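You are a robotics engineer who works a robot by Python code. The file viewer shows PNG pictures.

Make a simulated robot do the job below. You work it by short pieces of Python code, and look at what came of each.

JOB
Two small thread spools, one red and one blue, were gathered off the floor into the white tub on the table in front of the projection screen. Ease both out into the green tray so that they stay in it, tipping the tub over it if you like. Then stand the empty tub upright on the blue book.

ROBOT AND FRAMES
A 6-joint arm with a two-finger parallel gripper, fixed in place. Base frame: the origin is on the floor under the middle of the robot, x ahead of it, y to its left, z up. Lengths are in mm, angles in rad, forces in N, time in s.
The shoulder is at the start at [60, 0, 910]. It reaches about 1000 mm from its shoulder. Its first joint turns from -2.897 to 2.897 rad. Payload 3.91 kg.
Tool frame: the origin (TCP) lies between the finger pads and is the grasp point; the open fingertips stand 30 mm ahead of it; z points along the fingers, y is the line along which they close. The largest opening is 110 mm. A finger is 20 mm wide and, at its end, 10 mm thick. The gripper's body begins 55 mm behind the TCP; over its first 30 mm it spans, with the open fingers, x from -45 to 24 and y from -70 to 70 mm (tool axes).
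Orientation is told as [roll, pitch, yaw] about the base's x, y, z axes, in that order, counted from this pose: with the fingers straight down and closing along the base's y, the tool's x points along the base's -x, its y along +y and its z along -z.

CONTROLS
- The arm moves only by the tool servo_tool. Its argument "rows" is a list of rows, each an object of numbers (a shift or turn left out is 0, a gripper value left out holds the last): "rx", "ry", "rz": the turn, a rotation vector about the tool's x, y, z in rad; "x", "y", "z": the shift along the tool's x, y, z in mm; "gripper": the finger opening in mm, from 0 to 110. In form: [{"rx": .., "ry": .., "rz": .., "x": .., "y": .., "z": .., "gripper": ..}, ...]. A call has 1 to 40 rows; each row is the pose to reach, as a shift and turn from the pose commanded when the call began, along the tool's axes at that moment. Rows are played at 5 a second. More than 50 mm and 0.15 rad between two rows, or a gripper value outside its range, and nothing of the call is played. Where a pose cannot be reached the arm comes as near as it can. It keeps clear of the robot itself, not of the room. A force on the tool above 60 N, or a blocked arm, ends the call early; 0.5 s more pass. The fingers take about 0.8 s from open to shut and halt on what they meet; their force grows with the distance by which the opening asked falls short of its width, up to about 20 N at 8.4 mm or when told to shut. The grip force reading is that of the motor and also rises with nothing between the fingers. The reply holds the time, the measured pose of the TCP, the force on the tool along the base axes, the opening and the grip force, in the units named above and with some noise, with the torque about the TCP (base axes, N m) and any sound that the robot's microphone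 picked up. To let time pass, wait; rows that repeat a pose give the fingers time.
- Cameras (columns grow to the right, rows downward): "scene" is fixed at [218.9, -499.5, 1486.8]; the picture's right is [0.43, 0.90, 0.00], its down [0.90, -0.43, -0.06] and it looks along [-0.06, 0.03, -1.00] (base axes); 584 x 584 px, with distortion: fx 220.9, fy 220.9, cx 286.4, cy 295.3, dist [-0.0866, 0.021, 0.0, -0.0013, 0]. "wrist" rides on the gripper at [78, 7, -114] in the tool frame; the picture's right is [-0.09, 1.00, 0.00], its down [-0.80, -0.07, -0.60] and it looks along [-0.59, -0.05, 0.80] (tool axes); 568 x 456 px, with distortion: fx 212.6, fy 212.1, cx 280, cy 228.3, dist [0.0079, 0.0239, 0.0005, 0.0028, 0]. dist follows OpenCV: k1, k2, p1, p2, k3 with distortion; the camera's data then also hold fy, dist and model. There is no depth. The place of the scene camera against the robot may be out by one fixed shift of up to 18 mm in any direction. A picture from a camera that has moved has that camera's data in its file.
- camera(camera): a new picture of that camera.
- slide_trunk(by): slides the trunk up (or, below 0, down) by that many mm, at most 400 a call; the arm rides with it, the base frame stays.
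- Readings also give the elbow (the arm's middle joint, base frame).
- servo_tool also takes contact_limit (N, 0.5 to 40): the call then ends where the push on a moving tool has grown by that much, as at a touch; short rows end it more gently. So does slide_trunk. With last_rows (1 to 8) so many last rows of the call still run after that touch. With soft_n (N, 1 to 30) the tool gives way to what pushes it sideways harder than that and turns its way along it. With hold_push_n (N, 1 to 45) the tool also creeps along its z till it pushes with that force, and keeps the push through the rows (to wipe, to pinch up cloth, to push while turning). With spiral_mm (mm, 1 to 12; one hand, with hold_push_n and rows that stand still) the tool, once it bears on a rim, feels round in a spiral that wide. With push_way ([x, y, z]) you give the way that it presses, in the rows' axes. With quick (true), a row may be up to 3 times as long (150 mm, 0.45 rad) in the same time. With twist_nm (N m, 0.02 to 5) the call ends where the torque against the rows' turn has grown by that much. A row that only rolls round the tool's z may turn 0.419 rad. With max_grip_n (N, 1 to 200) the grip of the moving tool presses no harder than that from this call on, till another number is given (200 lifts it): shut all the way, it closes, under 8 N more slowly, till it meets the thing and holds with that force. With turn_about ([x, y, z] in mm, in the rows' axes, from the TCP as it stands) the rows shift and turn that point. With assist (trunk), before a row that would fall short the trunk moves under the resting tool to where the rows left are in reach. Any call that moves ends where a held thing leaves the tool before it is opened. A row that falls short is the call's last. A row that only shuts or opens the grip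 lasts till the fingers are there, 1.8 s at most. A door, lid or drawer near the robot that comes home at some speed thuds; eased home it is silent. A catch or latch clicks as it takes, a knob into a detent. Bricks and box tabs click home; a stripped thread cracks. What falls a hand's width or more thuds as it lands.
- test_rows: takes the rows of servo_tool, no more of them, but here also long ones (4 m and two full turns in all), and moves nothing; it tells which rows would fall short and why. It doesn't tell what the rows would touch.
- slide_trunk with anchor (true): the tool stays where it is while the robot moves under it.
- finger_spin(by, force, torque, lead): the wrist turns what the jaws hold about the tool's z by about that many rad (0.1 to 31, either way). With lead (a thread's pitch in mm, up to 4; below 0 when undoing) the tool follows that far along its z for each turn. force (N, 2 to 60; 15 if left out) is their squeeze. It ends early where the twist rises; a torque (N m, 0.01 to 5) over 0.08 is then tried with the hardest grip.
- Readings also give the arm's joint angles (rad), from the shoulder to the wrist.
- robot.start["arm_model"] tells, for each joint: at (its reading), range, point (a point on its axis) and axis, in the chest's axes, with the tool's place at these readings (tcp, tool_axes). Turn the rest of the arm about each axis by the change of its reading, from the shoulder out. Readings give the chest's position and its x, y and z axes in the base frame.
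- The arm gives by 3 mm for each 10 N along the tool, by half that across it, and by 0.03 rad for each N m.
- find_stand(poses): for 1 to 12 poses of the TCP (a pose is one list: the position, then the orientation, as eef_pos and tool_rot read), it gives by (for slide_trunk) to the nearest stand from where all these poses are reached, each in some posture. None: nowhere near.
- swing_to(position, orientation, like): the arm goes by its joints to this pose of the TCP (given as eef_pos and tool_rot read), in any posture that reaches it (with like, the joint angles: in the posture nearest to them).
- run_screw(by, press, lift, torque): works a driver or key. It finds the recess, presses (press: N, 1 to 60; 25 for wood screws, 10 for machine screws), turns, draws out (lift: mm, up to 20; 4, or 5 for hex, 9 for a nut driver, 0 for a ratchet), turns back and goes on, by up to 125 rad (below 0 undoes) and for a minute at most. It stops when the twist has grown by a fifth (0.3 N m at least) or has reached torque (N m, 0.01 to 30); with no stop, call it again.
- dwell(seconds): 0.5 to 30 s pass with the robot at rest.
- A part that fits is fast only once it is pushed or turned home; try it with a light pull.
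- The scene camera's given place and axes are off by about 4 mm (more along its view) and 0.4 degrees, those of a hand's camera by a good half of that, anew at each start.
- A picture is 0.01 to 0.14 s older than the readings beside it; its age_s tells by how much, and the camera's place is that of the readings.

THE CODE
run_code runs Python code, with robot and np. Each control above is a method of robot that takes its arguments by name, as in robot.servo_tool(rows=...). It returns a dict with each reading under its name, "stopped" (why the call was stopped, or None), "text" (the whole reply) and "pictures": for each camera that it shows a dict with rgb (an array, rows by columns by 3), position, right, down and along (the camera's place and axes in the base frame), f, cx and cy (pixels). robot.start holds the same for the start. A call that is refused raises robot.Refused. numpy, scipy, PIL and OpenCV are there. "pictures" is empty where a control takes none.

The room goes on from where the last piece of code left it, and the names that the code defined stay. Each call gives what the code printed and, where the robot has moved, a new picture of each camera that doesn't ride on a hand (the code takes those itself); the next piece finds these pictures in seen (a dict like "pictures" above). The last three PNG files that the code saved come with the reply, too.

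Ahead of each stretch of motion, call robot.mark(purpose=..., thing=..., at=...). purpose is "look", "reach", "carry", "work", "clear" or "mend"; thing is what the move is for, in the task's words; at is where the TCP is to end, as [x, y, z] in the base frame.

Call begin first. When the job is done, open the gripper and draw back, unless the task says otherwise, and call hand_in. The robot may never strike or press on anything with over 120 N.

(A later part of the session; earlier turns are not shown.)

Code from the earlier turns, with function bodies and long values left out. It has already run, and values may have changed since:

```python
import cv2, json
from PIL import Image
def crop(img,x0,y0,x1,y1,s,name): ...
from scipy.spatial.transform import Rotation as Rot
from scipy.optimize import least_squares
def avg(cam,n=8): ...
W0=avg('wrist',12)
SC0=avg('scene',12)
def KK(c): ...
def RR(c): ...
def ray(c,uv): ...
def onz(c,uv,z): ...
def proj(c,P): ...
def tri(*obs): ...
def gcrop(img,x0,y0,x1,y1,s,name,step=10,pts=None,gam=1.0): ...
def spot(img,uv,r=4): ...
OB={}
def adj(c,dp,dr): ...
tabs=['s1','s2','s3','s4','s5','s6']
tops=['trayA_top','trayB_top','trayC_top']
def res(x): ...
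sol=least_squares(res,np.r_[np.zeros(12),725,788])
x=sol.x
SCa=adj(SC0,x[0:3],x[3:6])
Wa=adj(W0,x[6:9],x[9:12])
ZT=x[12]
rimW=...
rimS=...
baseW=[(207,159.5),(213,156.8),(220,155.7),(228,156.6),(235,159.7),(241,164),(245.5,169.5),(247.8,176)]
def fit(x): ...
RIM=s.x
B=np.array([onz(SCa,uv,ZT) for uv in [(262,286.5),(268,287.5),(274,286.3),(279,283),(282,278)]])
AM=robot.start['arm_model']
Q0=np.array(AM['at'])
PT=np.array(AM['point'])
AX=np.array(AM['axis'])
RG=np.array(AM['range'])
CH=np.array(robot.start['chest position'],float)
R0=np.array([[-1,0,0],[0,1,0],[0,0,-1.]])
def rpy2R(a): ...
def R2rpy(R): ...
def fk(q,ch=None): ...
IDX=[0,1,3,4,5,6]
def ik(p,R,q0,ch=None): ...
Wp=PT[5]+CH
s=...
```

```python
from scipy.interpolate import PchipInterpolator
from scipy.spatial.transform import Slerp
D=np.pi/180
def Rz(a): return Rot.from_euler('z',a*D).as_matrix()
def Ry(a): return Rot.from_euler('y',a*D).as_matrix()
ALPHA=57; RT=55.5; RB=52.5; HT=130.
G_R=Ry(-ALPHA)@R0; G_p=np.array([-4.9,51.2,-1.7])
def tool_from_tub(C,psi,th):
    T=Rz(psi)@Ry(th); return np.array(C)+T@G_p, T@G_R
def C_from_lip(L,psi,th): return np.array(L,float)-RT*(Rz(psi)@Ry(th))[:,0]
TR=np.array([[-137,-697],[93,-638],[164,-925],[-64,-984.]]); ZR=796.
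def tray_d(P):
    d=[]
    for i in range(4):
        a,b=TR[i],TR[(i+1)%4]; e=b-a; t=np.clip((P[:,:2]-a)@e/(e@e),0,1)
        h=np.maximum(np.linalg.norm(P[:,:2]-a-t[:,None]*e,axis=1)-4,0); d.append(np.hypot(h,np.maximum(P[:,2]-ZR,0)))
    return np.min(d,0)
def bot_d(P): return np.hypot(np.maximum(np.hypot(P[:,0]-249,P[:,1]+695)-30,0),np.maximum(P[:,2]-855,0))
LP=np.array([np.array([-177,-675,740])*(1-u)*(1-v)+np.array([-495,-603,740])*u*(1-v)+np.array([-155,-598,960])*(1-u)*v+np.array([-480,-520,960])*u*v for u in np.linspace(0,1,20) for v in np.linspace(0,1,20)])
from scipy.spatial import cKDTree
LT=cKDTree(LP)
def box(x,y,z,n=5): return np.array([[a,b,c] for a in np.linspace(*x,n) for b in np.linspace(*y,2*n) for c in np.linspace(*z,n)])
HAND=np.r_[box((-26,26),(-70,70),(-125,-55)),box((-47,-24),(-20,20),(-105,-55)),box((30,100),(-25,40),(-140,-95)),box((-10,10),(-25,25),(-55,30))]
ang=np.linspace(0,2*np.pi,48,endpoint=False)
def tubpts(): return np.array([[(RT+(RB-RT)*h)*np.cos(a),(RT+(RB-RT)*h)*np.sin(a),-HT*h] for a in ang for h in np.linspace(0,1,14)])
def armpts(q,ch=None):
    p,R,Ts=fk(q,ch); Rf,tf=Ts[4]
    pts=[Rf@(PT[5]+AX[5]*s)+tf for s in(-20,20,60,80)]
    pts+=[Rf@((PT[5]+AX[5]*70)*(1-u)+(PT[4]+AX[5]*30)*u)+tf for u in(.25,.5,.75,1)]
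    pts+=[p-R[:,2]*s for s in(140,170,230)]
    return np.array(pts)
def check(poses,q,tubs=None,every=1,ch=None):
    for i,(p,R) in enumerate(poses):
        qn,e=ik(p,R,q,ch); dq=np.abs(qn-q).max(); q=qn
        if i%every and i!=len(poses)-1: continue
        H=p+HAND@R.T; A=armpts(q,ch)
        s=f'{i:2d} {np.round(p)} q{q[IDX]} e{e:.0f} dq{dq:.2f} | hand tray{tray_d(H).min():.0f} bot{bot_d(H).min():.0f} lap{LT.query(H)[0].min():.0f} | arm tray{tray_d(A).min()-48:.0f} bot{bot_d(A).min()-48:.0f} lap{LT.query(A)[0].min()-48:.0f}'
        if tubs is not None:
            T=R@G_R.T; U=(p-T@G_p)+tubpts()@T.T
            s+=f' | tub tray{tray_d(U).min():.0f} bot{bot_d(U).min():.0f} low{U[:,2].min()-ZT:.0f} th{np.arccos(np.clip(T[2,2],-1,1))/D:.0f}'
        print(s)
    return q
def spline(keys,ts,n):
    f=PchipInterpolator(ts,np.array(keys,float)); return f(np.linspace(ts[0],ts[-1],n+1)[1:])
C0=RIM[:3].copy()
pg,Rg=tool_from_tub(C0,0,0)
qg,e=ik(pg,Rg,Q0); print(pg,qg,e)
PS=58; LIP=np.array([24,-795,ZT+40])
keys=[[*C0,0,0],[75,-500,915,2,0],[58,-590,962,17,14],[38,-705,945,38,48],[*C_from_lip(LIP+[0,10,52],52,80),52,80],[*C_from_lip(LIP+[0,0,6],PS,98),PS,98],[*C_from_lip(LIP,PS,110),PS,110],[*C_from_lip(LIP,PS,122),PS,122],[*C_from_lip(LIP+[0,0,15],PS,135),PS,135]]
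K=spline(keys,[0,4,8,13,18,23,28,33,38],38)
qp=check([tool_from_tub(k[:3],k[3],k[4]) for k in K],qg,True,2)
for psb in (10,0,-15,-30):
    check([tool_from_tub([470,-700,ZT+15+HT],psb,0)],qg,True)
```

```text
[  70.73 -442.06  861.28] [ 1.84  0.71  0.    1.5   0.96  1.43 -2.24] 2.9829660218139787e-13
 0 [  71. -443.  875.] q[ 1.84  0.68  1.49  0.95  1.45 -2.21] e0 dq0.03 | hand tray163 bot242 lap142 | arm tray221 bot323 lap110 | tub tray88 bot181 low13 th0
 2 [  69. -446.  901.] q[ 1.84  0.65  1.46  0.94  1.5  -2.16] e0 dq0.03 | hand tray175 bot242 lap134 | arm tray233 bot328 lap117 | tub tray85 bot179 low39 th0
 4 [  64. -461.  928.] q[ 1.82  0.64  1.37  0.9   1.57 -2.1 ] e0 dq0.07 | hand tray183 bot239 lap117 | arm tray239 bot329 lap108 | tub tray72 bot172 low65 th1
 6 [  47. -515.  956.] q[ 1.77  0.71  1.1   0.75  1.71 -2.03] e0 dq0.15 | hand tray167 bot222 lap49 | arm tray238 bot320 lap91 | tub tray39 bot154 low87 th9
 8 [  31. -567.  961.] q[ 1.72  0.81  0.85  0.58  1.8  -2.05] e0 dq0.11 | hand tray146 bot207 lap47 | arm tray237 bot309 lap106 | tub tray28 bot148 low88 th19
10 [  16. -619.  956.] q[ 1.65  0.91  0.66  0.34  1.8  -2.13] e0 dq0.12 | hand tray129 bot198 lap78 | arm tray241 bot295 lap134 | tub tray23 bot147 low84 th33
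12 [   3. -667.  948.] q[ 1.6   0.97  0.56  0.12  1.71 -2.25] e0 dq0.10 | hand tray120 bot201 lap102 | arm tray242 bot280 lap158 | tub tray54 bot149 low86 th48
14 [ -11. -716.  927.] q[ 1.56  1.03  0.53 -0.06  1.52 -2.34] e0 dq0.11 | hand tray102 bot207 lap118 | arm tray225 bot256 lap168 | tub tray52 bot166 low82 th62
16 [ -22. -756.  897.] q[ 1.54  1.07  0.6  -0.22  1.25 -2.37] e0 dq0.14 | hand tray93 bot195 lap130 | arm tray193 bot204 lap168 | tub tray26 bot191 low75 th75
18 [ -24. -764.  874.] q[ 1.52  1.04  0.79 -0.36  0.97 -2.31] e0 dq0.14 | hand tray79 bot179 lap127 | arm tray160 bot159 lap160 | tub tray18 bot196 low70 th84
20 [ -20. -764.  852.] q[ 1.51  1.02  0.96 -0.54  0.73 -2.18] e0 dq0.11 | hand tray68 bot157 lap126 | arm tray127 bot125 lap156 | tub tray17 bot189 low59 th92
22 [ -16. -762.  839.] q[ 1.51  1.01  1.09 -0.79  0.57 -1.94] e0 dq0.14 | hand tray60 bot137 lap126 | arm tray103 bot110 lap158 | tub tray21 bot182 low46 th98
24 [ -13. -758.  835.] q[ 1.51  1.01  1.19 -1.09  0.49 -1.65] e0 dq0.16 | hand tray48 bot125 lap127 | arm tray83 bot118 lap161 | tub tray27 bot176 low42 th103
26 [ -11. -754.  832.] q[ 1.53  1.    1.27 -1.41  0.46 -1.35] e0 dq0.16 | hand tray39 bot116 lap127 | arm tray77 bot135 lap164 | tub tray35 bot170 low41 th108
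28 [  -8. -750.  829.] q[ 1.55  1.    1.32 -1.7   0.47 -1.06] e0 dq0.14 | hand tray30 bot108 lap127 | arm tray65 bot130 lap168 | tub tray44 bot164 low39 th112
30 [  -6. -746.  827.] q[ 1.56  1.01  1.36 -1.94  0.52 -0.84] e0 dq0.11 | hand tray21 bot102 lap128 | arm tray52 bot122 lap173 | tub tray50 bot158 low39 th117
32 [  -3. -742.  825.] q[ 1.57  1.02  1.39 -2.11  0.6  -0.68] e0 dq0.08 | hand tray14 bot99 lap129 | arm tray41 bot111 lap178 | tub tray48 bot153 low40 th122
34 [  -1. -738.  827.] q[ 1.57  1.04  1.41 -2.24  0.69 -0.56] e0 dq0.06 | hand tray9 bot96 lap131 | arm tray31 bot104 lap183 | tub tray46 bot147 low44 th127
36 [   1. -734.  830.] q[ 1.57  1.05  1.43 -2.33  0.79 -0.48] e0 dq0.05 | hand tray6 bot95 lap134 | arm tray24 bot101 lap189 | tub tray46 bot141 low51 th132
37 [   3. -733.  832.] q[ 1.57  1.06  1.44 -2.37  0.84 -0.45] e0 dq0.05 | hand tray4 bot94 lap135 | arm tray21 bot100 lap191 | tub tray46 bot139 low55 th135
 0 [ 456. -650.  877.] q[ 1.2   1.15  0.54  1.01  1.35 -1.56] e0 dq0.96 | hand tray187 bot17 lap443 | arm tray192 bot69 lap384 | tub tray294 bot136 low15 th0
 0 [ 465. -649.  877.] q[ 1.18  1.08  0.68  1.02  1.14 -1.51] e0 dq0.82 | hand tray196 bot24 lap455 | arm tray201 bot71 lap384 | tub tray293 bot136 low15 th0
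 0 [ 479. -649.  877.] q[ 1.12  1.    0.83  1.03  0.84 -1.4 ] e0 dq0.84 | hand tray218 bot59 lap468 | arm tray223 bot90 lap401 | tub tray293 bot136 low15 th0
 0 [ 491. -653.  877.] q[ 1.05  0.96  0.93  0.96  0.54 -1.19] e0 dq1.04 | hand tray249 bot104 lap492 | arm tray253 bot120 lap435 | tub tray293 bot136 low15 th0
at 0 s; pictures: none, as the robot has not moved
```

```python
def meas(n=6):
    rs=[robot.camera(camera='scene') for i in range(n)]
    if 'eef_pos' not in rs[0]: return None
    return np.mean([r['eef_pos'] for r in rs],0), Rot.from_matrix([rpy2R(r['tool_rot']) for r in rs]).mean().as_matrix()
m=meas(); print(m)
CMD=m if m is not None else (np.array(robot.start['eef_pos'],float),rpy2R(robot.start['tool_rot']))
def mkrows(poses,grips=None):
    p0,Rc=CMD; rows=[]
    for i,(p,R) in enumerate(poses):
        d=Rc.T@(np.array(p)-p0); rv=Rot.from_matrix(Rc.T@R).as_rotvec()
        r=dict(x=float(d[0]),y=float(d[1]),z=float(d[2]),rx=float(rv[0]),ry=float(rv[1]),rz=float(rv[2]))
        if grips is not None: r['gripper']=float(grips[i])
        rows.append(r)
    return rows
def steps(poses):
    ps=[CMD]+list(poses)
    return np.array([np.linalg.norm(b[0]-a[0]) for a,b in zip(ps,ps[1:])]),np.array([Rot.from_matrix(a[1].T@b[1]).magnitude() for a,b in zip(ps,ps[1:])])
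def go(poses,grips=None,**kw):
    global CMD,last
    last=robot.servo_tool(rows=mkrows(poses,grips),**kw); print(last['text'])
    if last['stopped'] is None: CMD=(np.array(poses[-1][0],float),poses[-1][1])
    else: CMD=(np.array(last['eef_pos'],float),rpy2R(last['tool_rot']))
    return last
def ease(n): 
    u=np.arange(1,n+1)/n; return 0.5-0.5*np.cos(np.pi*u)
def bez(P,u):
    P=[np.array(p,float) for p in P]
    while len(P)>1: P=[a*(1-u)+b*u for a,b in zip(P,P[1:])]
    return P[0]
pre=pg-65*Rg[:,2]+[0,0,12]
sl=Slerp([0,1],Rot.from_matrix([CMD[1],Rg])); U=ease(13)
poses=[(bez([CMD[0],pre+[-40,5,55],pre],u),sl(u).as_matrix()) for u in U]
print(steps(poses)); check(poses,Q0,None,2)
grips=110+(50-110)*U
t=robot.test_rows(rows=mkrows(poses,grips)); print(t['text'])
```

```text
None
(array([ 4.33, 12.49, 19.28, 24.03, 26.45, 26.6 , 24.87, 21.83, 18.07, 14.04,  9.99,  5.98,  1.99]), array([0.01, 0.04, 0.07, 0.09, 0.11, 0.12, 0.12, 0.12, 0.11, 0.09, 0.07, 0.04, 0.01]))
 0 [ -34. -360. 1087.] q[ 1.66  0.14  1.44  0.02  1.57 -1.66] e0 dq0.02 | hand tray375 bot432 lap259 | arm tray475 bot505 lap328
 2 [ -31. -377. 1060.] q[ 1.71  0.19  1.43  0.13  1.53 -1.71] e0 dq0.07 | hand tray345 bot406 lap232 | arm tray445 bot483 lap294
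 4 [ -24. -401. 1016.] q[ 1.78  0.3   1.43  0.32  1.49 -1.82] e0 dq0.10 | hand tray297 bot366 lap184 | arm tray393 bot450 lap238
 6 [ -13. -423.  971.] q[ 1.85  0.43  1.41  0.54  1.49 -1.95] e0 dq0.11 | hand tray250 bot327 lap145 | arm tray337 bot418 lap180
 8 [   0. -436.  936.] q[ 1.91  0.55  1.41  0.73  1.52 -2.07] e0 dq0.09 | hand tray217 bot299 lap114 | arm tray290 bot393 lap139
10 [  12. -441.  915.] q[ 1.93  0.63  1.41  0.85  1.56 -2.15] e0 dq0.05 | hand tray201 bot283 lap101 | arm tray262 bot379 lap121
12 [  16. -442.  909.] q[ 1.94  0.66  1.41  0.9   1.58 -2.18] e0 dq0.01 | hand tray194 bot278 lap101 | arm tray253 bot374 lap113
every row is in reach
at 0 s; pictures: scene
```

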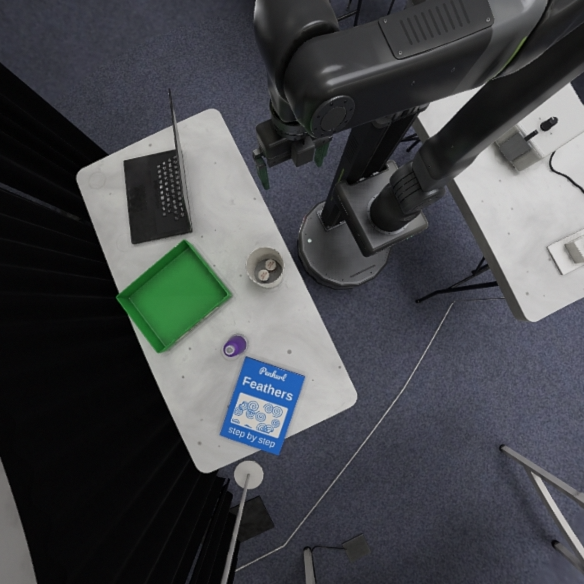

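```python
robot.mark(purpose='reach',thing='white tub',at=[float(v) for v in pg])
go(poses,grips)
W1=avg('wrist',8); print(W1['position'],W1['along'])
def circ(C,r,z): return np.array([[C[0]+r*np.cos(a),C[1]+r*np.sin(a),z] for a in ang])
gcrop(W1['rgb'],0,0,568,456,2,'a.png',40,pts=np.r_[proj(W1,circ(RIM,RIM[3],RIM[2])),proj(W1,circ(RIM,52,ZT))])
```

```text
t: 3.8
eef_pos: [16.8, -440.1, 909.4]
tool_rot: [-0.008, -0.994, 0.007]
contact_force: [0.4, -0.1, 0.8]
torque: [0.0, 0.02, -0.01]
finger_gap: 50.0
gripper_force: 0.1
joint angles: [1.943, 0.646, 0.0, 1.426, 0.897, 1.573, -2.19]
elbow: [-21.7, -204.0, 1283.5]
joints allow a turn about the tool's z of: [5.061, -0.698]
trunk travel left (down, up): [-325.0, 215.0]
chest position: [-1.3, -0.5, 910.0]
chest axes: [[1.0, 0.0, 0.0011], [0.0, 1.0, 0.0015], [-0.0011, -0.0015, 1.0]]
[-120.6 -432.9  905.9] [ 1.   -0.05  0.06]
at 4 s; pictures: scene, a.png
```

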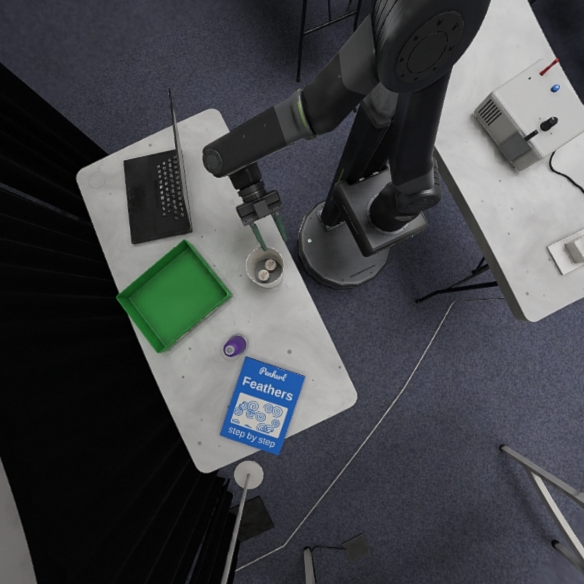

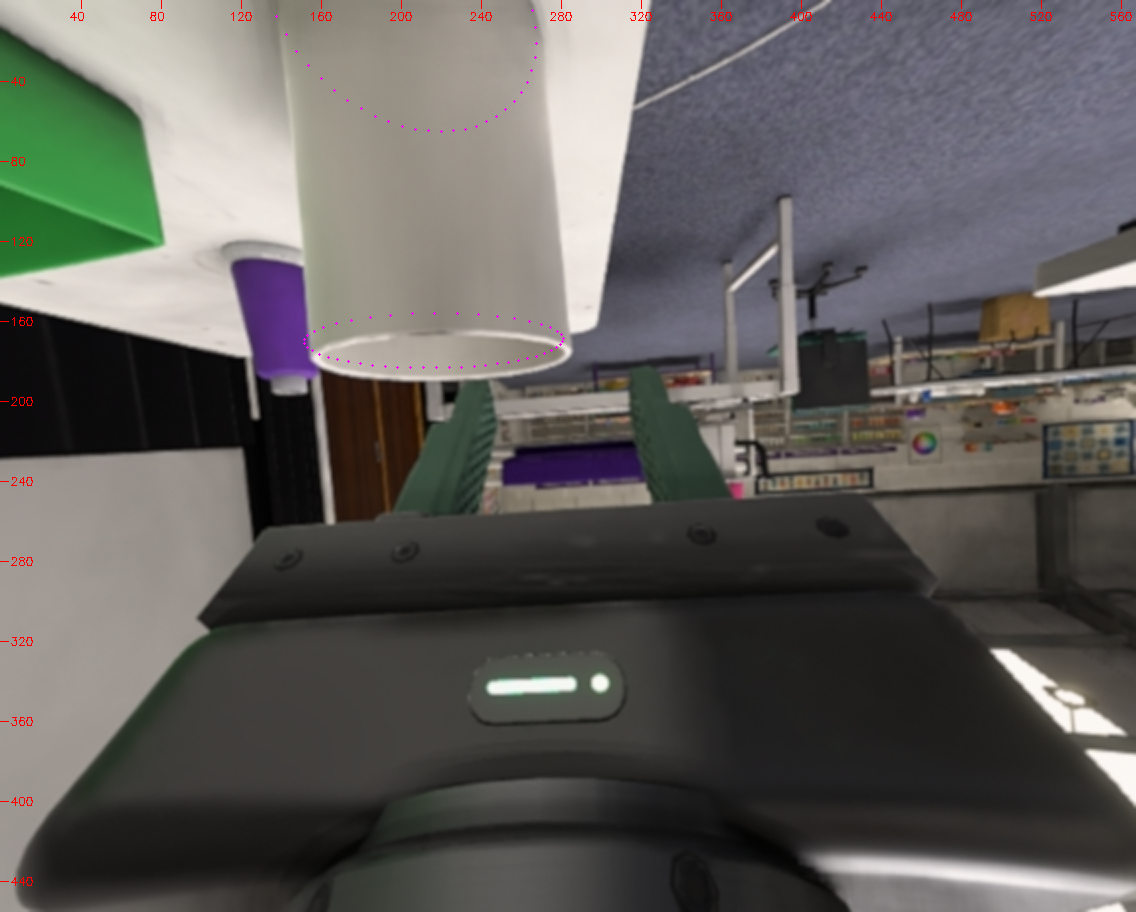

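```python
pm=np.array(last['eef_pos']);Rm=rpy2R(last['tool_rot'])
tips=[pm+Rm@np.array([sx*10,sy*yy,30]) for sx in(-1,1) for sy in(-1,1) for yy in(25,35)]
gcrop(W1['rgb'],140,140,350,230,6,'a.png',10,pts=proj(W1,tips))
gcrop(W1['rgb'],0,0,170,210,6,'b.png',10)
g=W1['rgb'].astype(float).mean(2)
for u in range(165,281,10):
    col=g[158:196,u]; print(u,' '.join('%3d'%v for v in col))
```

```text
165 142 142 142 142 142 142 142 142 143 142 142 143 150 167 187 206 206 192 184 184 184 185 185 190 206 224 208 140  63  26  24  24  23  22  22  23  24  24
175 146 146 146 147 146 146 146 146 145 146 157 184 210 215 194 178 177 179 180 181 180 180 181 181 182 183 191 213 220 176  97  35  24  25  24  24  25  24
185 147 147 147 147 148 148 148 148 153 165 178 193 192 177 170 171 172 172 173 173 173 174 174 176 176 177 178 181 196 209 174 100  40  27  26  26  25  25
195 145 145 145 145 145 145 144 149 161 173 181 174 167 167 168 169 170 171 172 171 172 171 172 173 173 174 174 173 174 189 197 149  75  33  30  30  29  28
205 138 138 138 138 138 138 141 145 141 146 158 166 166 167 167 167 167 167 167 168 169 169 170 171 172 171 172 173 174 184 208 203 129  45  21  21  21  20
215 131 131 131 131 131 132 135 134 128 140 158 164 164 165 166 166 166 167 167 167 167 168 169 170 171 171 171 172 172 179 201 205 159 125 124 126 126 125
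225 132 133 132 132 132 135 140 143 144 152 160 162 162 163 162 162 163 163 163 163 163 164 164 165 165 166 167 166 167 179 197 181 110  40  28  33  34  26
235 139 139 139 138 139 141 151 172 188 180 160 152 152 153 153 153 152 153 152 153 153 154 156 157 157 158 159 158 160 181 194 149  90  66  66  66  66  67
245 143 143 143 144 143 143 150 174 197 200 170 148 145 146 147 147 147 147 147 147 147 147 147 148 148 149 149 151 169 189 163 120 119 126 122 113 102  95
255 146 145 146 146 146 146 145 155 185 207 199 158 136 136 136 137 136 136 137 137 137 136 137 138 139 140 147 175 201 173 109  71  67  64  60  59  72  97
265 143 143 143 144 144 144 143 143 151 176 207 208 166 132 127 129 129 128 129 130 130 131 132 133 133 152 183 176 124  83  76  71  65  61  66  85  97  99
275 146 145 146 145 144 145 146 145 145 145 156 186 213 205 158 124 121 123 123 125 127 128 141 174 186 139  90  81  80  77  73  69  64  67  81  92  94  90
at 4 s; pictures: a.png, b.png
```

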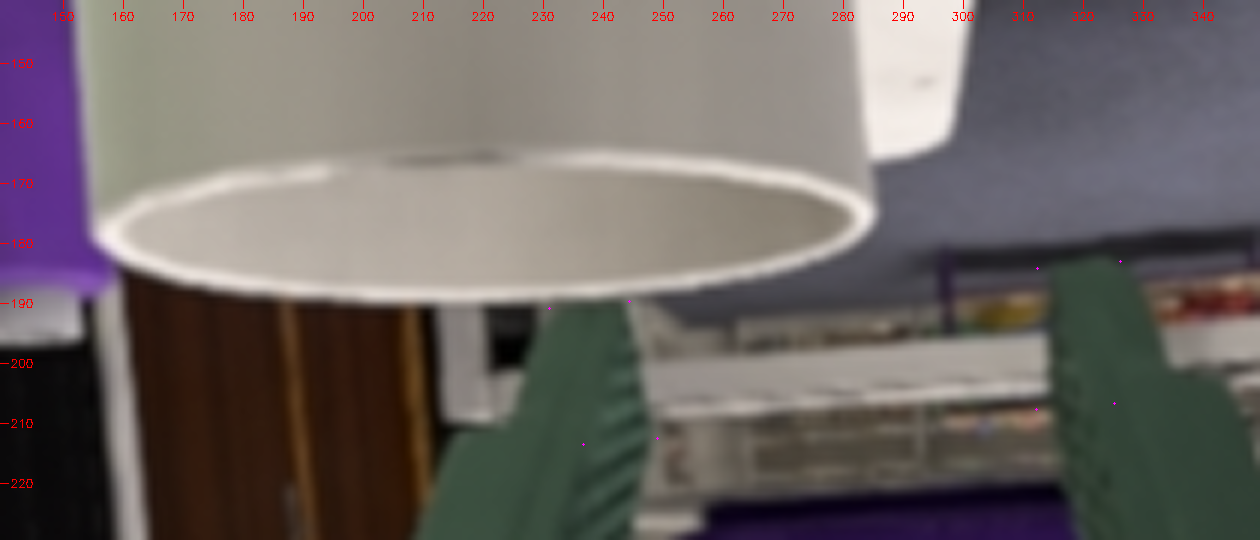

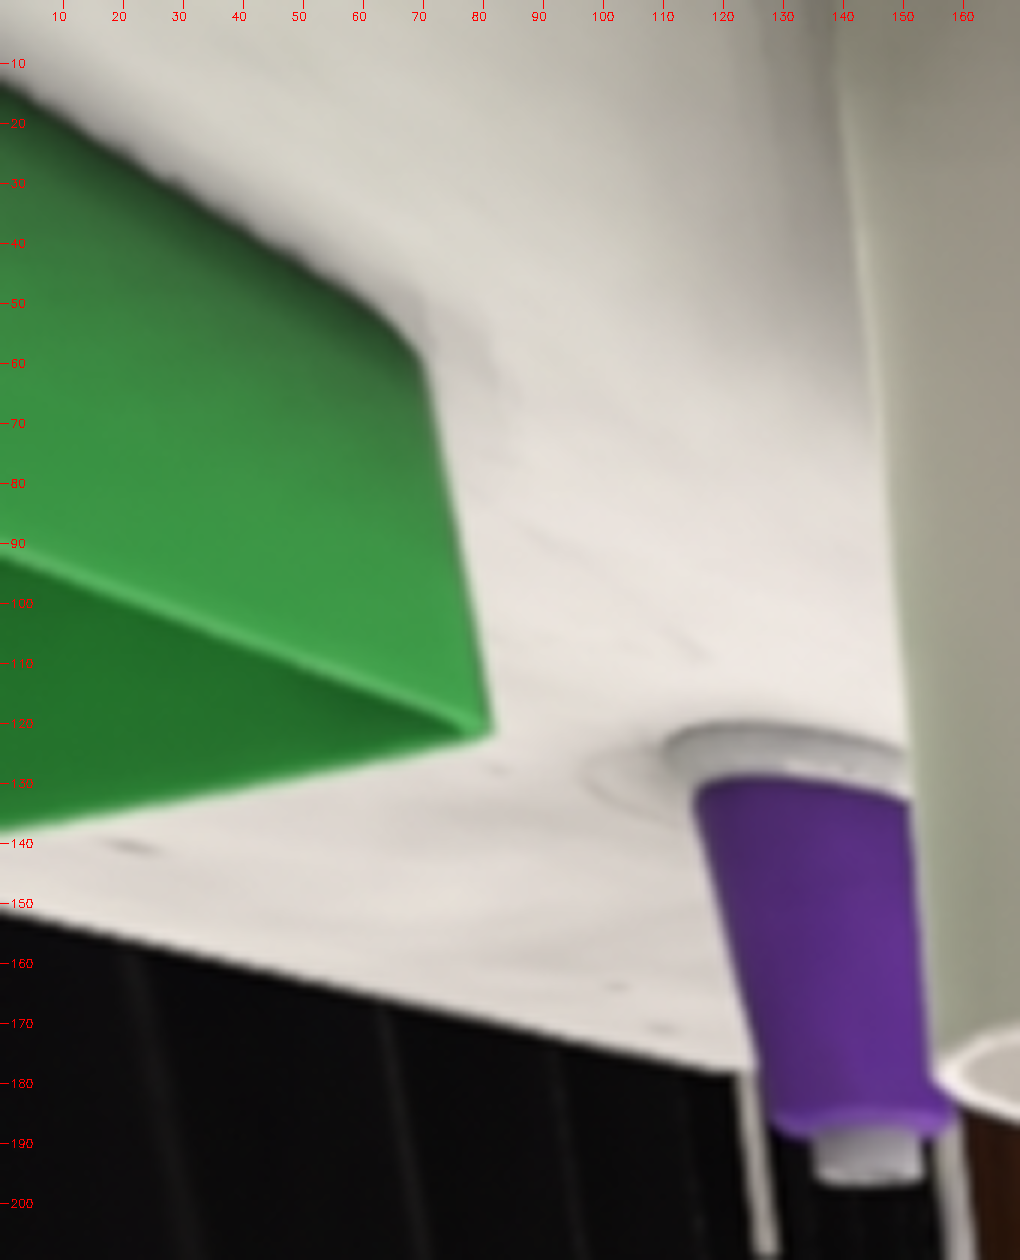

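```python
rimW1=[(157,178.8),(165,173.5),(175,170.7),(185,169.4),(195,168),(235,166.1),(245,166.6),(255,167.2),(265,168.5),(275,170.3),(283.3,175),(275,181.4),(265,184),(255,185.9),(245,187),(235,187.8),(225,188.2),(215,188.5),(205,188.3),(195,187.8),(185,186.9),(175,185.6),(165,182.9)]
def adjw(c,dp,dr):
    B=RR(c).T; return adj(c,B@dp,B@dr)
th=np.linspace(0,2*np.pi,720)
def cdist(c,pts,C,r):
    U=proj(c,np.c_[C[0]+r*np.cos(th),C[1]+r*np.sin(th),np.full(720,C[2])]).astype(np.float32)
    return [cv2.pointPolygonTest(U.reshape(-1,1,2),(float(u),float(v)),True) for u,v in pts]
ex={'s5':(21.8,140.7),'trayB_top':(82,122)}
def cams(x): return adj(SC0,x[0:3],x[3:6]),adjw(W0,x[6:9],x[9:12]),adj(adjw(W1,x[6:9],x[9:12]),x[18:21],x[21:24])
def res(x):
    s,w,w1=cams(x); r=[]
    for k in tabs+tops:
        z=x[12] if k in tabs else x[13]
        P=onz(w,OB[k][1],z); r+=list((proj(s,P)[0]-OB[k][0])/(0.3 if k in tabs else 0.7))
        if k in ex: r+=list((proj(w1,P)[0]-ex[k])/1.0)
    r+=list(np.array(cdist(s,rimS,x[14:17],x[17]))/0.6)+list(np.array(cdist(w,rimW,x[14:17],x[17]))/0.6)+list(np.array(cdist(w1,rimW1,x[14:17],x[17]))/0.6)
    r+=list(x[0:3]/9)+list(x[3:6]/0.005)+list(x[6:9]/1.5)+list(x[9:12]/0.004)+list(x[18:21]/0.7)+list(x[21:24]/0.003)
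    return np.array(r)
x0=np.r_[np.zeros(12),735,798,RIM,np.zeros(6)]
sc_=np.r_[[1]*3,[.003]*3,[1]*3,[.003]*3,[1]*6,[1]*3,[.003]*3]
def jac(x): return np.array([(res(x+np.eye(24)[i]*sc_[i]*.2)-res(x-np.eye(24)[i]*sc_[i]*.2))/(.4*sc_[i]) for i in range(24)]).T
sol=least_squares(res,x0,jac=jac,x_scale=sc_); x=sol.x; XB=x
print(x[:3],x[3:6]*57.3,x[6:9],x[9:12]*57.3,'\nZT,ZR',x[12:14],'rim',x[14:18],x[18:21],x[21:]*57.3); print(sol.fun)
print('sd',np.sqrt(np.diag(np.linalg.inv(sol.jac.T@sol.jac)))[12:18])
SCa,Wa,W1a=cams(x); ZT=x[12]; ZR=x[13]; RIM=x[14:18]
print('cone top',tri((SCa,(229,349.5)),(W1a,(144,196.5))),'base',onz(SCa,(237,343.3),ZT))
print('base r',np.hypot(*(np.array([onz(Wa,uv,ZT) for uv in baseW])[:,:2]-RIM[:2]).T))
TR=np.array([onz(SCa,uv,ZR)[:2] for uv in [(183.8,239),(228,294),(157.5,352.5),(115.5,296.5)]]); print(TR,TR.mean(0))
for k in ['spool','spool2']: print(k,*tri((SCa,OB[k][0]),(Wa,OB[k][1])))
print(proj(W1a,tips))
```

```text
[ 2.89  3.03 22.87] [-0.03  0.13 -0.12] [-0.03  1.35 -0.95] [-0.34 -0.87 -0.79] 
ZT,ZR [750.71 797.83] rim [  77.83 -499.09  869.07   55.42] [-0.5   1.07 -0.12] [ 0.74  0.33 -1.3 ]
[ 1.58 -0.5   0.94  0.29  0.61 -2.04 -0.21 -4.1   0.24 -1.73 -7.4  -9.18 -0.11  0.27 -1.87  3.27 -0.79  2.98  6.11  5.42 -2.2   6.72 -0.26 -0.06 -0.44 -0.99
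 -1.31 -1.02 -0.71 -0.3  -0.12 -0.13 -0.34 -0.61 -0.71 -0.58 -0.52  0.04  0.17  0.15 -0.09 -0.03  0.26  0.31  0.77  0.9   0.87  0.62 -0.09  0.13  0.08  0.26
 -0.11 -0.38  0.43  0.54  0.49  0.27  0.08 -0.02 -2.15  0.44  0.44  1.21  0.93  0.32  0.52  0.26  0.31 -0.31 -0.55  0.57  0.63  0.32  0.48  0.49  0.63  0.44
  0.57  0.66  0.74  0.56  0.94  0.32  0.34  2.54 -0.1   0.46 -0.41 -0.02  0.9  -0.63 -1.5  -3.79 -3.43 -0.72  1.54 -0.18  4.28  1.93 -7.59]
sd [2.42 2.12 1.24 1.85 1.43 0.37]
cone top (array([ 251.86, -707.04,  852.42]), [5.2, 5.2]) base [ 252.56 -700.4   750.71]
base r [57.41 55.63 54.41 53.72 52.71 52.66 52.5  51.15]
[[-140.04 -705.11]
 [  94.29 -646.58]
 [ 165.77 -940.27]
 [ -67.62 -999.71]] [  13.1  -822.92]
spool [  87.26 -517.01  798.79] [0.8, 0.8]
spool2 [  67.13 -483.8   805.62] [2.7, 2.7]
[[256.54 211.06]
 [244.41 211.99]
 [319.3  206.21]
 [332.31 205.2 ]
 [251.93 188.49]
 [238.94 189.63]
 [319.34 182.57]
 [333.36 181.33]]
at 4 s; pictures: none, as the robot has not moved
```

```python
ex={'trayB_top':(82,122)}
sol=least_squares(res,x0,jac=jac,x_scale=sc_); x=sol.x
SCa,Wa,W1a=cams(x)
print(x[12:18],np.abs(sol.fun).max())
for k in tabs: print(k,proj(W1a,onz(Wa,OB[k][1],x[12])))
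for uv in [(21.8,140.7),(102,164),(110,171),(293.5,153)]:
    P=onz(W1a,uv,x[12]); print(uv,P,proj(SCa,P))
```

```text
[ 743.25  803.1    74.49 -490.05  871.39   54.13] 1.2071466788300569
s1 [[1065206.77  698725.64]]
s2 [[278650.12 242606.62]]
s3 [[-1217.91  -818.21]]
s4 [[ 59.88 -12.35]]
s5 [[ -9.89 116.17]]
s6 [[ 21.1  140.33]]
(21.8, 140.7) [ 271.79 -908.02  743.25] [[182.57 377.2 ]]
(102, 164) [ 431.4  -914.99  743.25] [[200.65 420.48]]
(110, 171) [ 504.58 -958.13  743.25] [[198.78 444.71]]
(293.5, 153) [ 464.95 -412.06  743.25] [[338.53 366.23]]
at 4 s; pictures: none, as the robot has not moved
```

```python
ex={'trayB_top':(82,122),'s6':(21.8,140.7)}
extra=[((199.6,419.5),(102,164)),((219,446),None),((199.5,443),(110,171)),((339.7,367),(293.5,153))]
extra=[(spot(SC0['rgb'],a,3),b) for a,b in extra if b is not None]; print(extra)
res0=res
def res(x):
    r=list(res0(x)); s,w,w1=cams(x)
    for a,b in extra: r+=list((proj(w1,onz(s,a,x[12]))[0]-b)/0.7)
    return np.array(r)
sol=least_squares(res,x0,jac=jac,x_scale=sc_); x=sol.x; XB=x
print(x[:3],x[3:6]*57.3,x[6:9],x[9:12]*57.3,'\nZT,ZR',x[12:14],'rim',x[14:18],x[18:21],x[21:]*57.3); print(sol.fun)
print('sd',np.sqrt(np.diag(np.linalg.inv(sol.jac.T@sol.jac)))[12:18])
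SCa,Wa,W1a=cams(x); ZT=x[12]; ZR=x[13]; RIM=x[14:18]
print('cone top',tri((SCa,(229,349.5)),(W1a,(144,196.5))),'base',onz(SCa,(237,343.3),ZT))
print('base r',np.hypot(*(np.array([onz(Wa,uv,ZT) for uv in baseW])[:,:2]-RIM[:2]).T))
TR=np.array([onz(SCa,uv,ZR)[:2] for uv in [(183.8,239),(228,294),(157.5,352.5),(115.5,296.5)]]); print(TR,TR.mean(0))
for k in ['spool','spool2']: print(k,*tri((SCa,OB[k][0]),(Wa,OB[k][1])))
print(proj(W1a,tips)); print(proj(W1,tips))
BK=np.array([onz(SCa,uv,ZT+10) for uv in [(245.7,356.3),(305,376),(279,455),(219.8,434.5)]]); print(BK,BK.mean(0))
```

```text
[(array([201.14, 419.44]), (102, 164)), (array([199.12, 442.82]), (110, 171)), (array([339.91, 366.26]), (293.5, 153))]
[-6.   10.46  5.61] [ 0.1  -0.07  0.1 ] [-0.25  1.27 -0.97] [-0.22  0.09 -0.  ] 
ZT,ZR [743.38 802.82] rim [  74.86 -490.19  871.4    54.23] [-0.36  0.39 -0.13] [-0.06 -0.07  0.  ]
[ 0.62 -0.45  0.31  0.41  0.03 -0.08  0.12 -0.36  0.12 -0.13  0.24  0.57 -0.51  0.11 -1.05  0.04 -0.36  0.58 -0.8   1.36 -0.02  0.78 -0.02  0.37  0.17 -0.26
 -0.51 -0.18  0.13  0.5   0.58  0.45  0.09 -0.32 -0.54 -0.56 -0.62 -0.14 -0.04 -0.03 -0.17  0.01  0.44  0.02  0.16  0.14  0.13 -0.02 -0.59 -0.23 -0.18  0.04
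 -0.34 -0.66  0.09  0.22  0.31  0.29  0.32  0.43 -1.16  0.47  0.21  0.86  0.51 -0.1   0.16 -0.01  0.17 -0.22  0.2   0.37  0.22 -0.19 -0.09 -0.1   0.04 -0.13
  0.05  0.2   0.39  0.36  1.04 -0.67  1.16  0.62  0.35 -0.23  0.36 -0.17  0.84 -0.64 -0.96  0.38 -0.02 -0.52  0.56 -0.19 -0.35 -0.42  0.    0.22 -0.05 -0.64
 -0.31  1.64  0.3 ]
sd [2.4  2.01 1.22 1.8  1.41 0.36]
cone top (array([ 247.25, -687.  ,  858.01]), [0.7, 0.7]) base [ 246.6  -688.44  743.38]
base r [54.76 52.3  50.6  49.74 48.99 49.61 50.47 50.46]
[[-133.64 -690.49]
 [  92.45 -633.25]
 [ 162.73 -916.95]
 [ -62.4  -974.66]] [  14.79 -803.84]
spool [  84.59 -507.53  799.36] [0.2, 0.2]
spool2 [  64.93 -475.16  806.05] [2.0, 2.0]
[[248.8  210.18]
 [236.51 211.1 ]
 [311.53 205.46]
 [324.35 204.5 ]
 [244.17 187.42]
 [230.96 188.49]
 [311.64 181.94]
 [325.45 180.81]]
[[249.06 212.59]
 [236.68 213.53]
 [312.27 207.79]
 [325.19 206.81]
 [244.38 189.78]
 [231.07 190.87]
 [312.36 184.19]
 [326.28 183.04]]
[[ 297.53 -677.92  753.38]
 [ 441.52 -528.44  753.38]
 [ 645.03 -721.56  753.38]
 [ 497.93 -871.14  753.38]] [ 470.5  -699.76  753.38]
at 4 s; pictures: none, as the robot has not moved
```

```python
C0=RIM[:3].copy(); HT=C0[2]-ZT; RT=55.7; RB=51.5
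G_p=np.array([-4.1,50.5,-2.7])
pg,Rg=tool_from_tub(C0,0,0); OFF=np.array([-0.4,-1.5,0])
U=ease(7)
poses=[(CMD[0]*(1-u)+(pg+OFF)*u,Rg) for u in U]+[(pg+OFF,Rg)]
grips=list(50+(34-50)*U)+[0]
robot.mark(purpose='reach',thing='white tub',at=[float(v) for v in pg])
go(poses,grips)
W2=avg('wrist',6); S2=avg('scene',6)
gcrop(W2['rgb'],0,0,568,456,2,'a.png',40,pts=proj(W2,circ(RIM,RIM[3],RIM[2])))
gcrop(S2['rgb'],215,200,315,300,9,'b.png',10,pts=proj(SCa,circ(RIM,RIM[3],RIM[2])))
```

```text
t: 5.9
eef_pos: [72.0, -439.6, 868.7]
tool_rot: [0.001, -0.998, 0.003]
contact_force: [0.1, 0.3, 0.6]
torque: [0.01, 0.06, 0.02]
finger_gap: 8.8
gripper_force: 19.6
joint angles: [1.84, 0.686, 0.0, 1.506, 0.955, 1.438, -2.231]
elbow: [-1.6, -222.5, 1273.4]
joints allow a turn about the tool's z of: [5.236, -0.698]
trunk travel left (down, up): [-325.0, 215.0]
chest position: [-1.1, -0.6, 910.0]
chest axes: [[1.0, 0.0, 0.0009], [0.0, 1.0, 0.0017], [-0.0009, -0.0017, 1.0]]
at 6 s; pictures: scene, a.png, b.png
```

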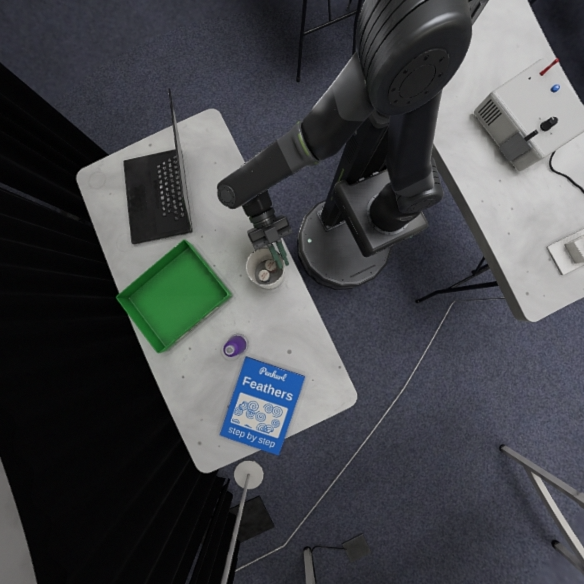

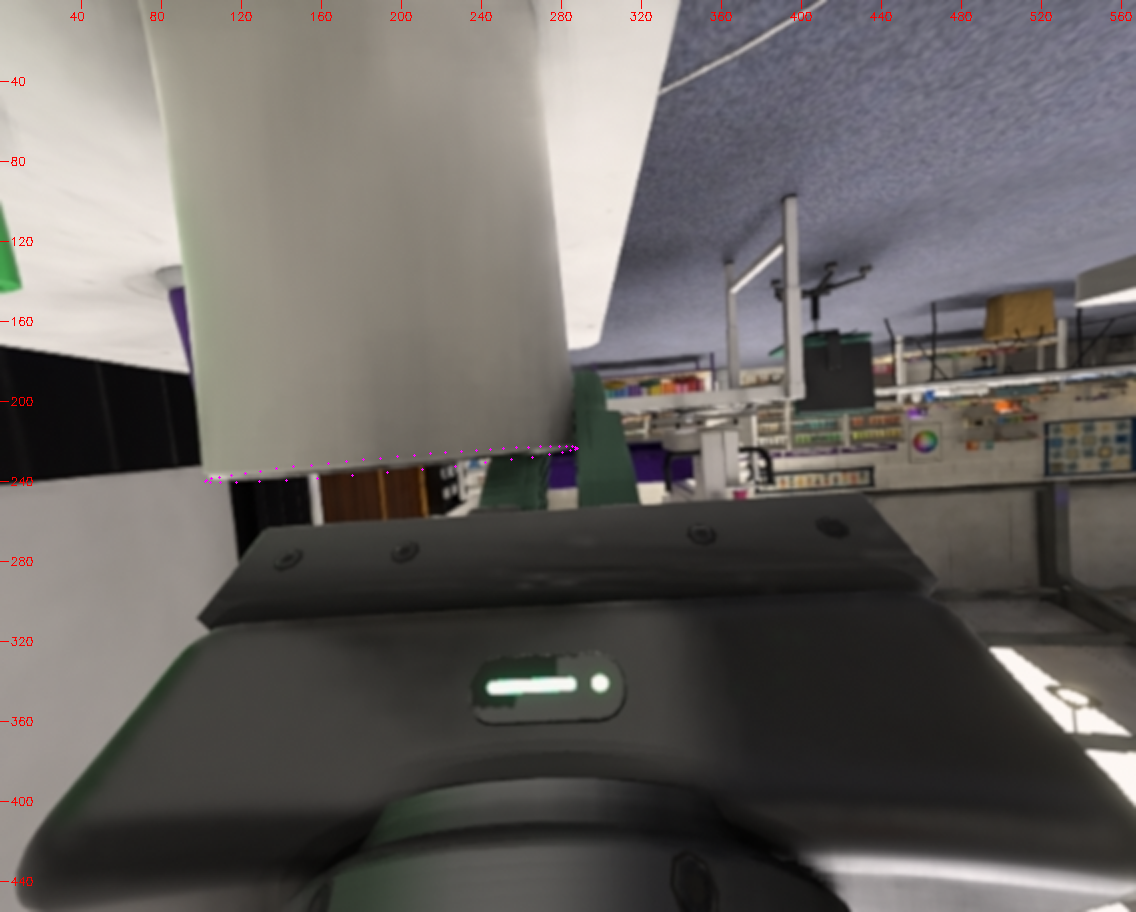

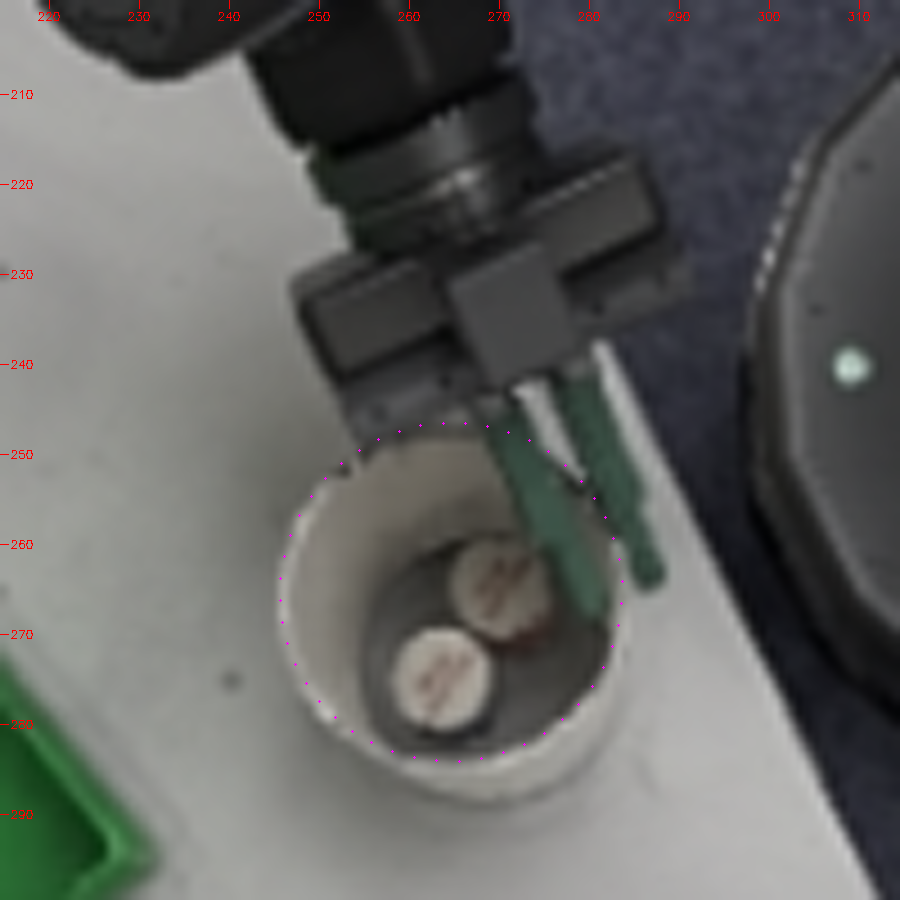

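```python
def bot_d(P): return np.hypot(np.maximum(np.hypot(P[:,0]-247,P[:,1]+688)-36,0),np.maximum(P[:,2]-860,0))
LP=LP+[3,10,5]; LT=cKDTree(LP)
qn=np.array(last['joint angles'])
G_p=CMD[0]-OFF-C0
def TP(k):
    p,R=tool_from_tub(k[:3],k[3],k[4]); return p+OFF,R
ctrl=np.array([[*C0,0,0],[75,-490,985,0,0],[100,-520,1020,5,0],[75,-690,1010,35,35],[30,-765,932,48,68]])
U=ease(23); K=np.array([bez(ctrl,u) for u in U])
carry=[TP(k) for k in K]; print(steps(carry))
q1=check(carry,qn,True,2)
PS=56; LIP=np.array([22,-792,ZT+36])
keys=[K[-1],[*C_from_lip(LIP+[2,8,48],52,84),52,84],[*C_from_lip(LIP+[0,0,8],PS,97),PS,97],[*C_from_lip(LIP,PS,106),PS,106],[*C_from_lip(LIP,PS,115),PS,115],[*C_from_lip(LIP+[0,0,3],PS,121),PS,121]]
K2=spline(keys,[0,6,12,18,24,29],29); pour=[TP(k) for k in K2]
q2=check(pour,q1,True,2)
print(robot.test_rows(rows=mkrows(carry+pour[1::2]))['text'])
```

```text
(array([ 2.11,  6.16,  9.75, 12.65, 14.7 , 15.91, 16.49, 16.85, 17.63, 19.33, 21.97, 25.06, 27.91, 29.88, 30.54, 29.74, 27.57, 24.32, 20.36, 16.  , 11.48,
        6.9 ,  2.3 ]), array([0.  , 0.  , 0.  , 0.  , 0.01, 0.01, 0.02, 0.03, 0.05, 0.07, 0.09, 0.11, 0.12, 0.14, 0.14, 0.14, 0.13, 0.12, 0.1 , 0.08, 0.06, 0.03, 0.01]))
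 0 [  70. -441.  871.] q[ 1.84  0.69  1.5   0.95  1.44 -2.22] e0 dq0.01 | hand tray155 bot230 lap137 | arm tray212 bot311 lap98 | tub tray85 bot170 low2 th0
 2 [  71. -442.  887.] q[ 1.84  0.66  1.49  0.95  1.46 -2.19] e0 dq0.02 | hand tray163 bot230 lap133 | arm tray221 bot314 lap107 | tub tray86 bot170 low18 th0
 4 [  71. -444.  914.] q[ 1.83  0.61  1.46  0.94  1.5  -2.13] e0 dq0.03 | hand tray177 bot231 lap128 | arm tray235 bot320 lap116 | tub tray84 bot169 low45 th0
 6 [  73. -453.  945.] q[ 1.82  0.58  1.4   0.92  1.56 -2.06] e0 dq0.04 | hand tray192 bot232 lap120 | arm tray250 bot325 lap118 | tub tray77 bot162 low75 th1
 8 [  72. -474.  972.] q[ 1.78  0.58  1.28  0.86  1.63 -1.99] e0 dq0.07 | hand tray195 bot227 lap93 | arm tray259 bot323 lap118 | tub tray71 bot151 low100 th4
10 [  67. -510.  990.] q[ 1.73  0.64  1.1   0.75  1.71 -1.95] e0 dq0.10 | hand tray187 bot214 lap78 | arm tray262 bot315 lap125 | tub tray64 bot137 low113 th11
12 [  55. -562.  995.] q[ 1.67  0.75  0.86  0.57  1.8  -1.97] e0 dq0.12 | hand tray170 bot197 lap83 | arm tray264 bot304 lap146 | tub tray57 bot131 low115 th21
14 [  39. -619.  988.] q[ 1.62  0.88  0.62  0.35  1.85 -2.07] e0 dq0.11 | hand tray154 bot184 lap110 | arm tray266 bot293 lap169 | tub tray53 bot135 low110 th34
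16 [  20. -671.  973.] q[ 1.57  0.98  0.48  0.14  1.79 -2.21] e0 dq0.10 | hand tray139 bot185 lap127 | arm tray261 bot279 lap185 | tub tray77 bot138 low104 th47
18 [   4. -709.  955.] q[ 1.55  1.03  0.45 -0.02  1.65 -2.32] e0 dq0.08 | hand tray123 bot196 lap133 | arm tray247 bot264 lap188 | tub tray77 bot150 low98 th58
20 [  -7. -729.  940.] q[ 1.54  1.04  0.49 -0.1   1.5  -2.36] e0 dq0.06 | hand tray114 bot203 lap136 | arm tray233 bot251 lap185 | tub tray60 bot163 low94 th66
22 [ -11. -736.  935.] q[ 1.54  1.04  0.52 -0.13  1.45 -2.37] e0 dq0.01 | hand tray111 bot201 lap136 | arm tray227 bot242 lap183 | tub tray54 bot169 low93 th68
 0 [ -14. -742.  926.] q[ 1.54  1.04  0.55 -0.17  1.38 -2.37] e0 dq0.07 | hand tray106 bot196 lap136 | arm tray217 bot228 lap180 | tub tray47 bot174 low89 th71
 2 [ -18. -753.  910.] q[ 1.53  1.04  0.63 -0.24  1.23 -2.35] e0 dq0.07 | hand tray99 bot188 lap136 | arm tray198 bot201 lap174 | tub tray35 bot184 low83 th76
 4 [ -21. -760.  894.] q[ 1.52  1.03  0.72 -0.32  1.08 -2.31] e0 dq0.07 | hand tray88 bot180 lap134 | arm tray178 bot173 lap169 | tub tray26 bot190 low77 th82
 6 [ -22. -762.  879.] q[ 1.51  1.02  0.83 -0.41  0.93 -2.25] e0 dq0.07 | hand tray77 bot170 lap132 | arm tray156 bot147 lap164 | tub tray20 bot191 low72 th86
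 8 [ -21. -762.  863.] q[ 1.51  1.01  0.93 -0.52  0.79 -2.16] e0 dq0.07 | hand tray67 bot155 lap130 | arm tray134 bot122 lap161 | tub tray16 bot188 low60 th91
10 [ -19. -762.  851.] q[ 1.5   1.01  1.02 -0.66  0.67 -2.04] e0 dq0.07 | hand tray62 bot141 lap128 | arm tray114 bot105 lap160 | tub tray15 bot184 low48 th95
12 [ -17. -761.  845.] q[ 1.5   1.01  1.09 -0.82  0.59 -1.89] e0 dq0.08 | hand tray60 bot130 lap129 | arm tray98 bot99 lap161 | tub tray17 bot180 low42 th99
14 [ -15. -758.  841.] q[ 1.51  1.    1.15 -0.99  0.54 -1.72] e0 dq0.08 | hand tray52 bot121 lap129 | arm tray85 bot100 lap162 | tub tray20 bot177 low38 th102
16 [ -13. -755.  838.] q[ 1.51  1.    1.21 -1.17  0.51 -1.55] e0 dq0.09 | hand tray46 bot114 lap128 | arm tray76 bot107 lap164 | tub tray24 bot172 low37 th105
18 [ -12. -752.  837.] q[ 1.52  1.    1.26 -1.35  0.49 -1.37] e0 dq0.10 | hand tray40 bot108 lap129 | arm tray71 bot117 lap166 | tub tray30 bot168 low36 th108
20 [ -10. -750.  836.] q[ 1.53  1.    1.3  -1.54  0.5  -1.19] e0 dq0.09 | hand tray35 bot102 lap129 | arm tray68 bot122 lap168 | tub tray36 bot164 low35 th111
22 [  -8. -747.  835.] q[ 1.54  1.    1.33 -1.7   0.52 -1.04] e0 dq0.08 | hand tray30 bot97 lap129 | arm tray61 bot116 lap171 | tub tray42 bot160 low36 th114
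24 [  -7. -745.  835.] q[ 1.54  1.    1.35 -1.82  0.54 -0.93] e0 dq0.06 | hand tray26 bot94 lap130 | arm tray55 bot112 lap173 | tub tray48 bot157 low37 th116
26 [  -5. -743.  835.] q[ 1.55  1.01  1.37 -1.92  0.57 -0.84] e0 dq0.05 | hand tray24 bot91 lap130 | arm tray50 bot107 lap176 | tub tray53 bot154 low38 th119
28 [  -4. -742.  835.] q[ 1.55  1.01  1.38 -2.    0.61 -0.76] e0 dq0.04 | hand tray21 bot89 lap131 | arm tray46 bot102 lap178 | tub tray52 bot151 low39 th121
every row is in reach
at 6 s; pictures: scene
```

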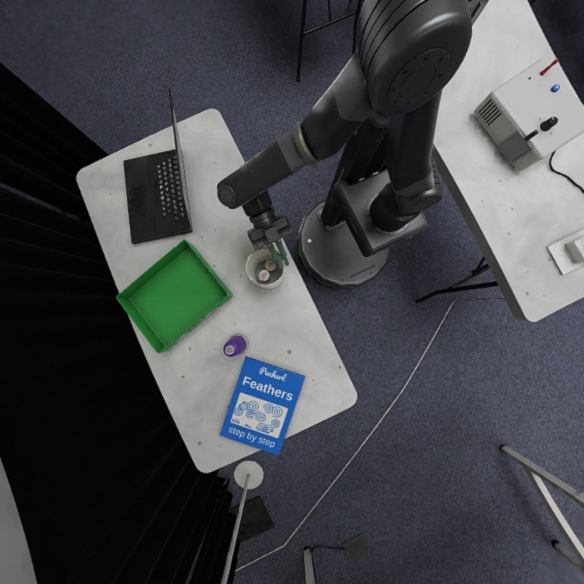

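```python
U=ease(26); K=np.array([bez(ctrl,u) for u in U]); carry=[TP(k) for k in K]
robot.mark(purpose='carry',thing='white tub with the two spools',at=[float(v) for v in carry[-1][0]])
go(carry)
W3=avg('wrist',6); S3=avg('scene',6)
def tubcircles(r=None):
    r=last if r is None else r
    p=np.array(r['eef_pos']);R=rpy2R(r['tool_rot']);T=R@G_R.T;C=p-T@G_p
    return np.r_[C+circ([0,0],54.2,0)@T.T, C+circ([0,0],RB,-HT)@T.T]
gcrop(W3['rgb'],0,0,568,456,2,'a.png',40,pts=proj(W3,tubcircles()))
gcrop(S3['rgb'],100,210,270,370,6,'b.png',10,pts=proj(SCa,tubcircles()))
Image.fromarray(np.vstack([W2['rgb'][:280],W3['rgb'][:280]])).resize((1136,1120)).save('c.png')
```

```text
t: 11.6
eef_pos: [-9.5, -733.9, 936.1]
tool_rot: [0.0, 0.193, 0.838]
contact_force: [0.8, -0.3, -0.9]
torque: [0.1, 0.01, -0.01]
finger_gap: 8.5
gripper_force: 19.4
joint angles: [1.539, 1.021, 0.0, 0.541, -0.134, 1.436, -2.37]
elbow: [72.2, -339.6, 1175.3]
joints allow a turn about the tool's z of: [5.236, -0.524]
trunk travel left (down, up): [-325.0, 215.0]
chest position: [-0.5, -2.0, 910.0]
chest axes: [[1.0, 0.0, 0.0006], [0.0, 1.0, 0.0027], [-0.0006, -0.0027, 1.0]]
at 12 s; pictures: scene, a.png, b.png, c.png
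```

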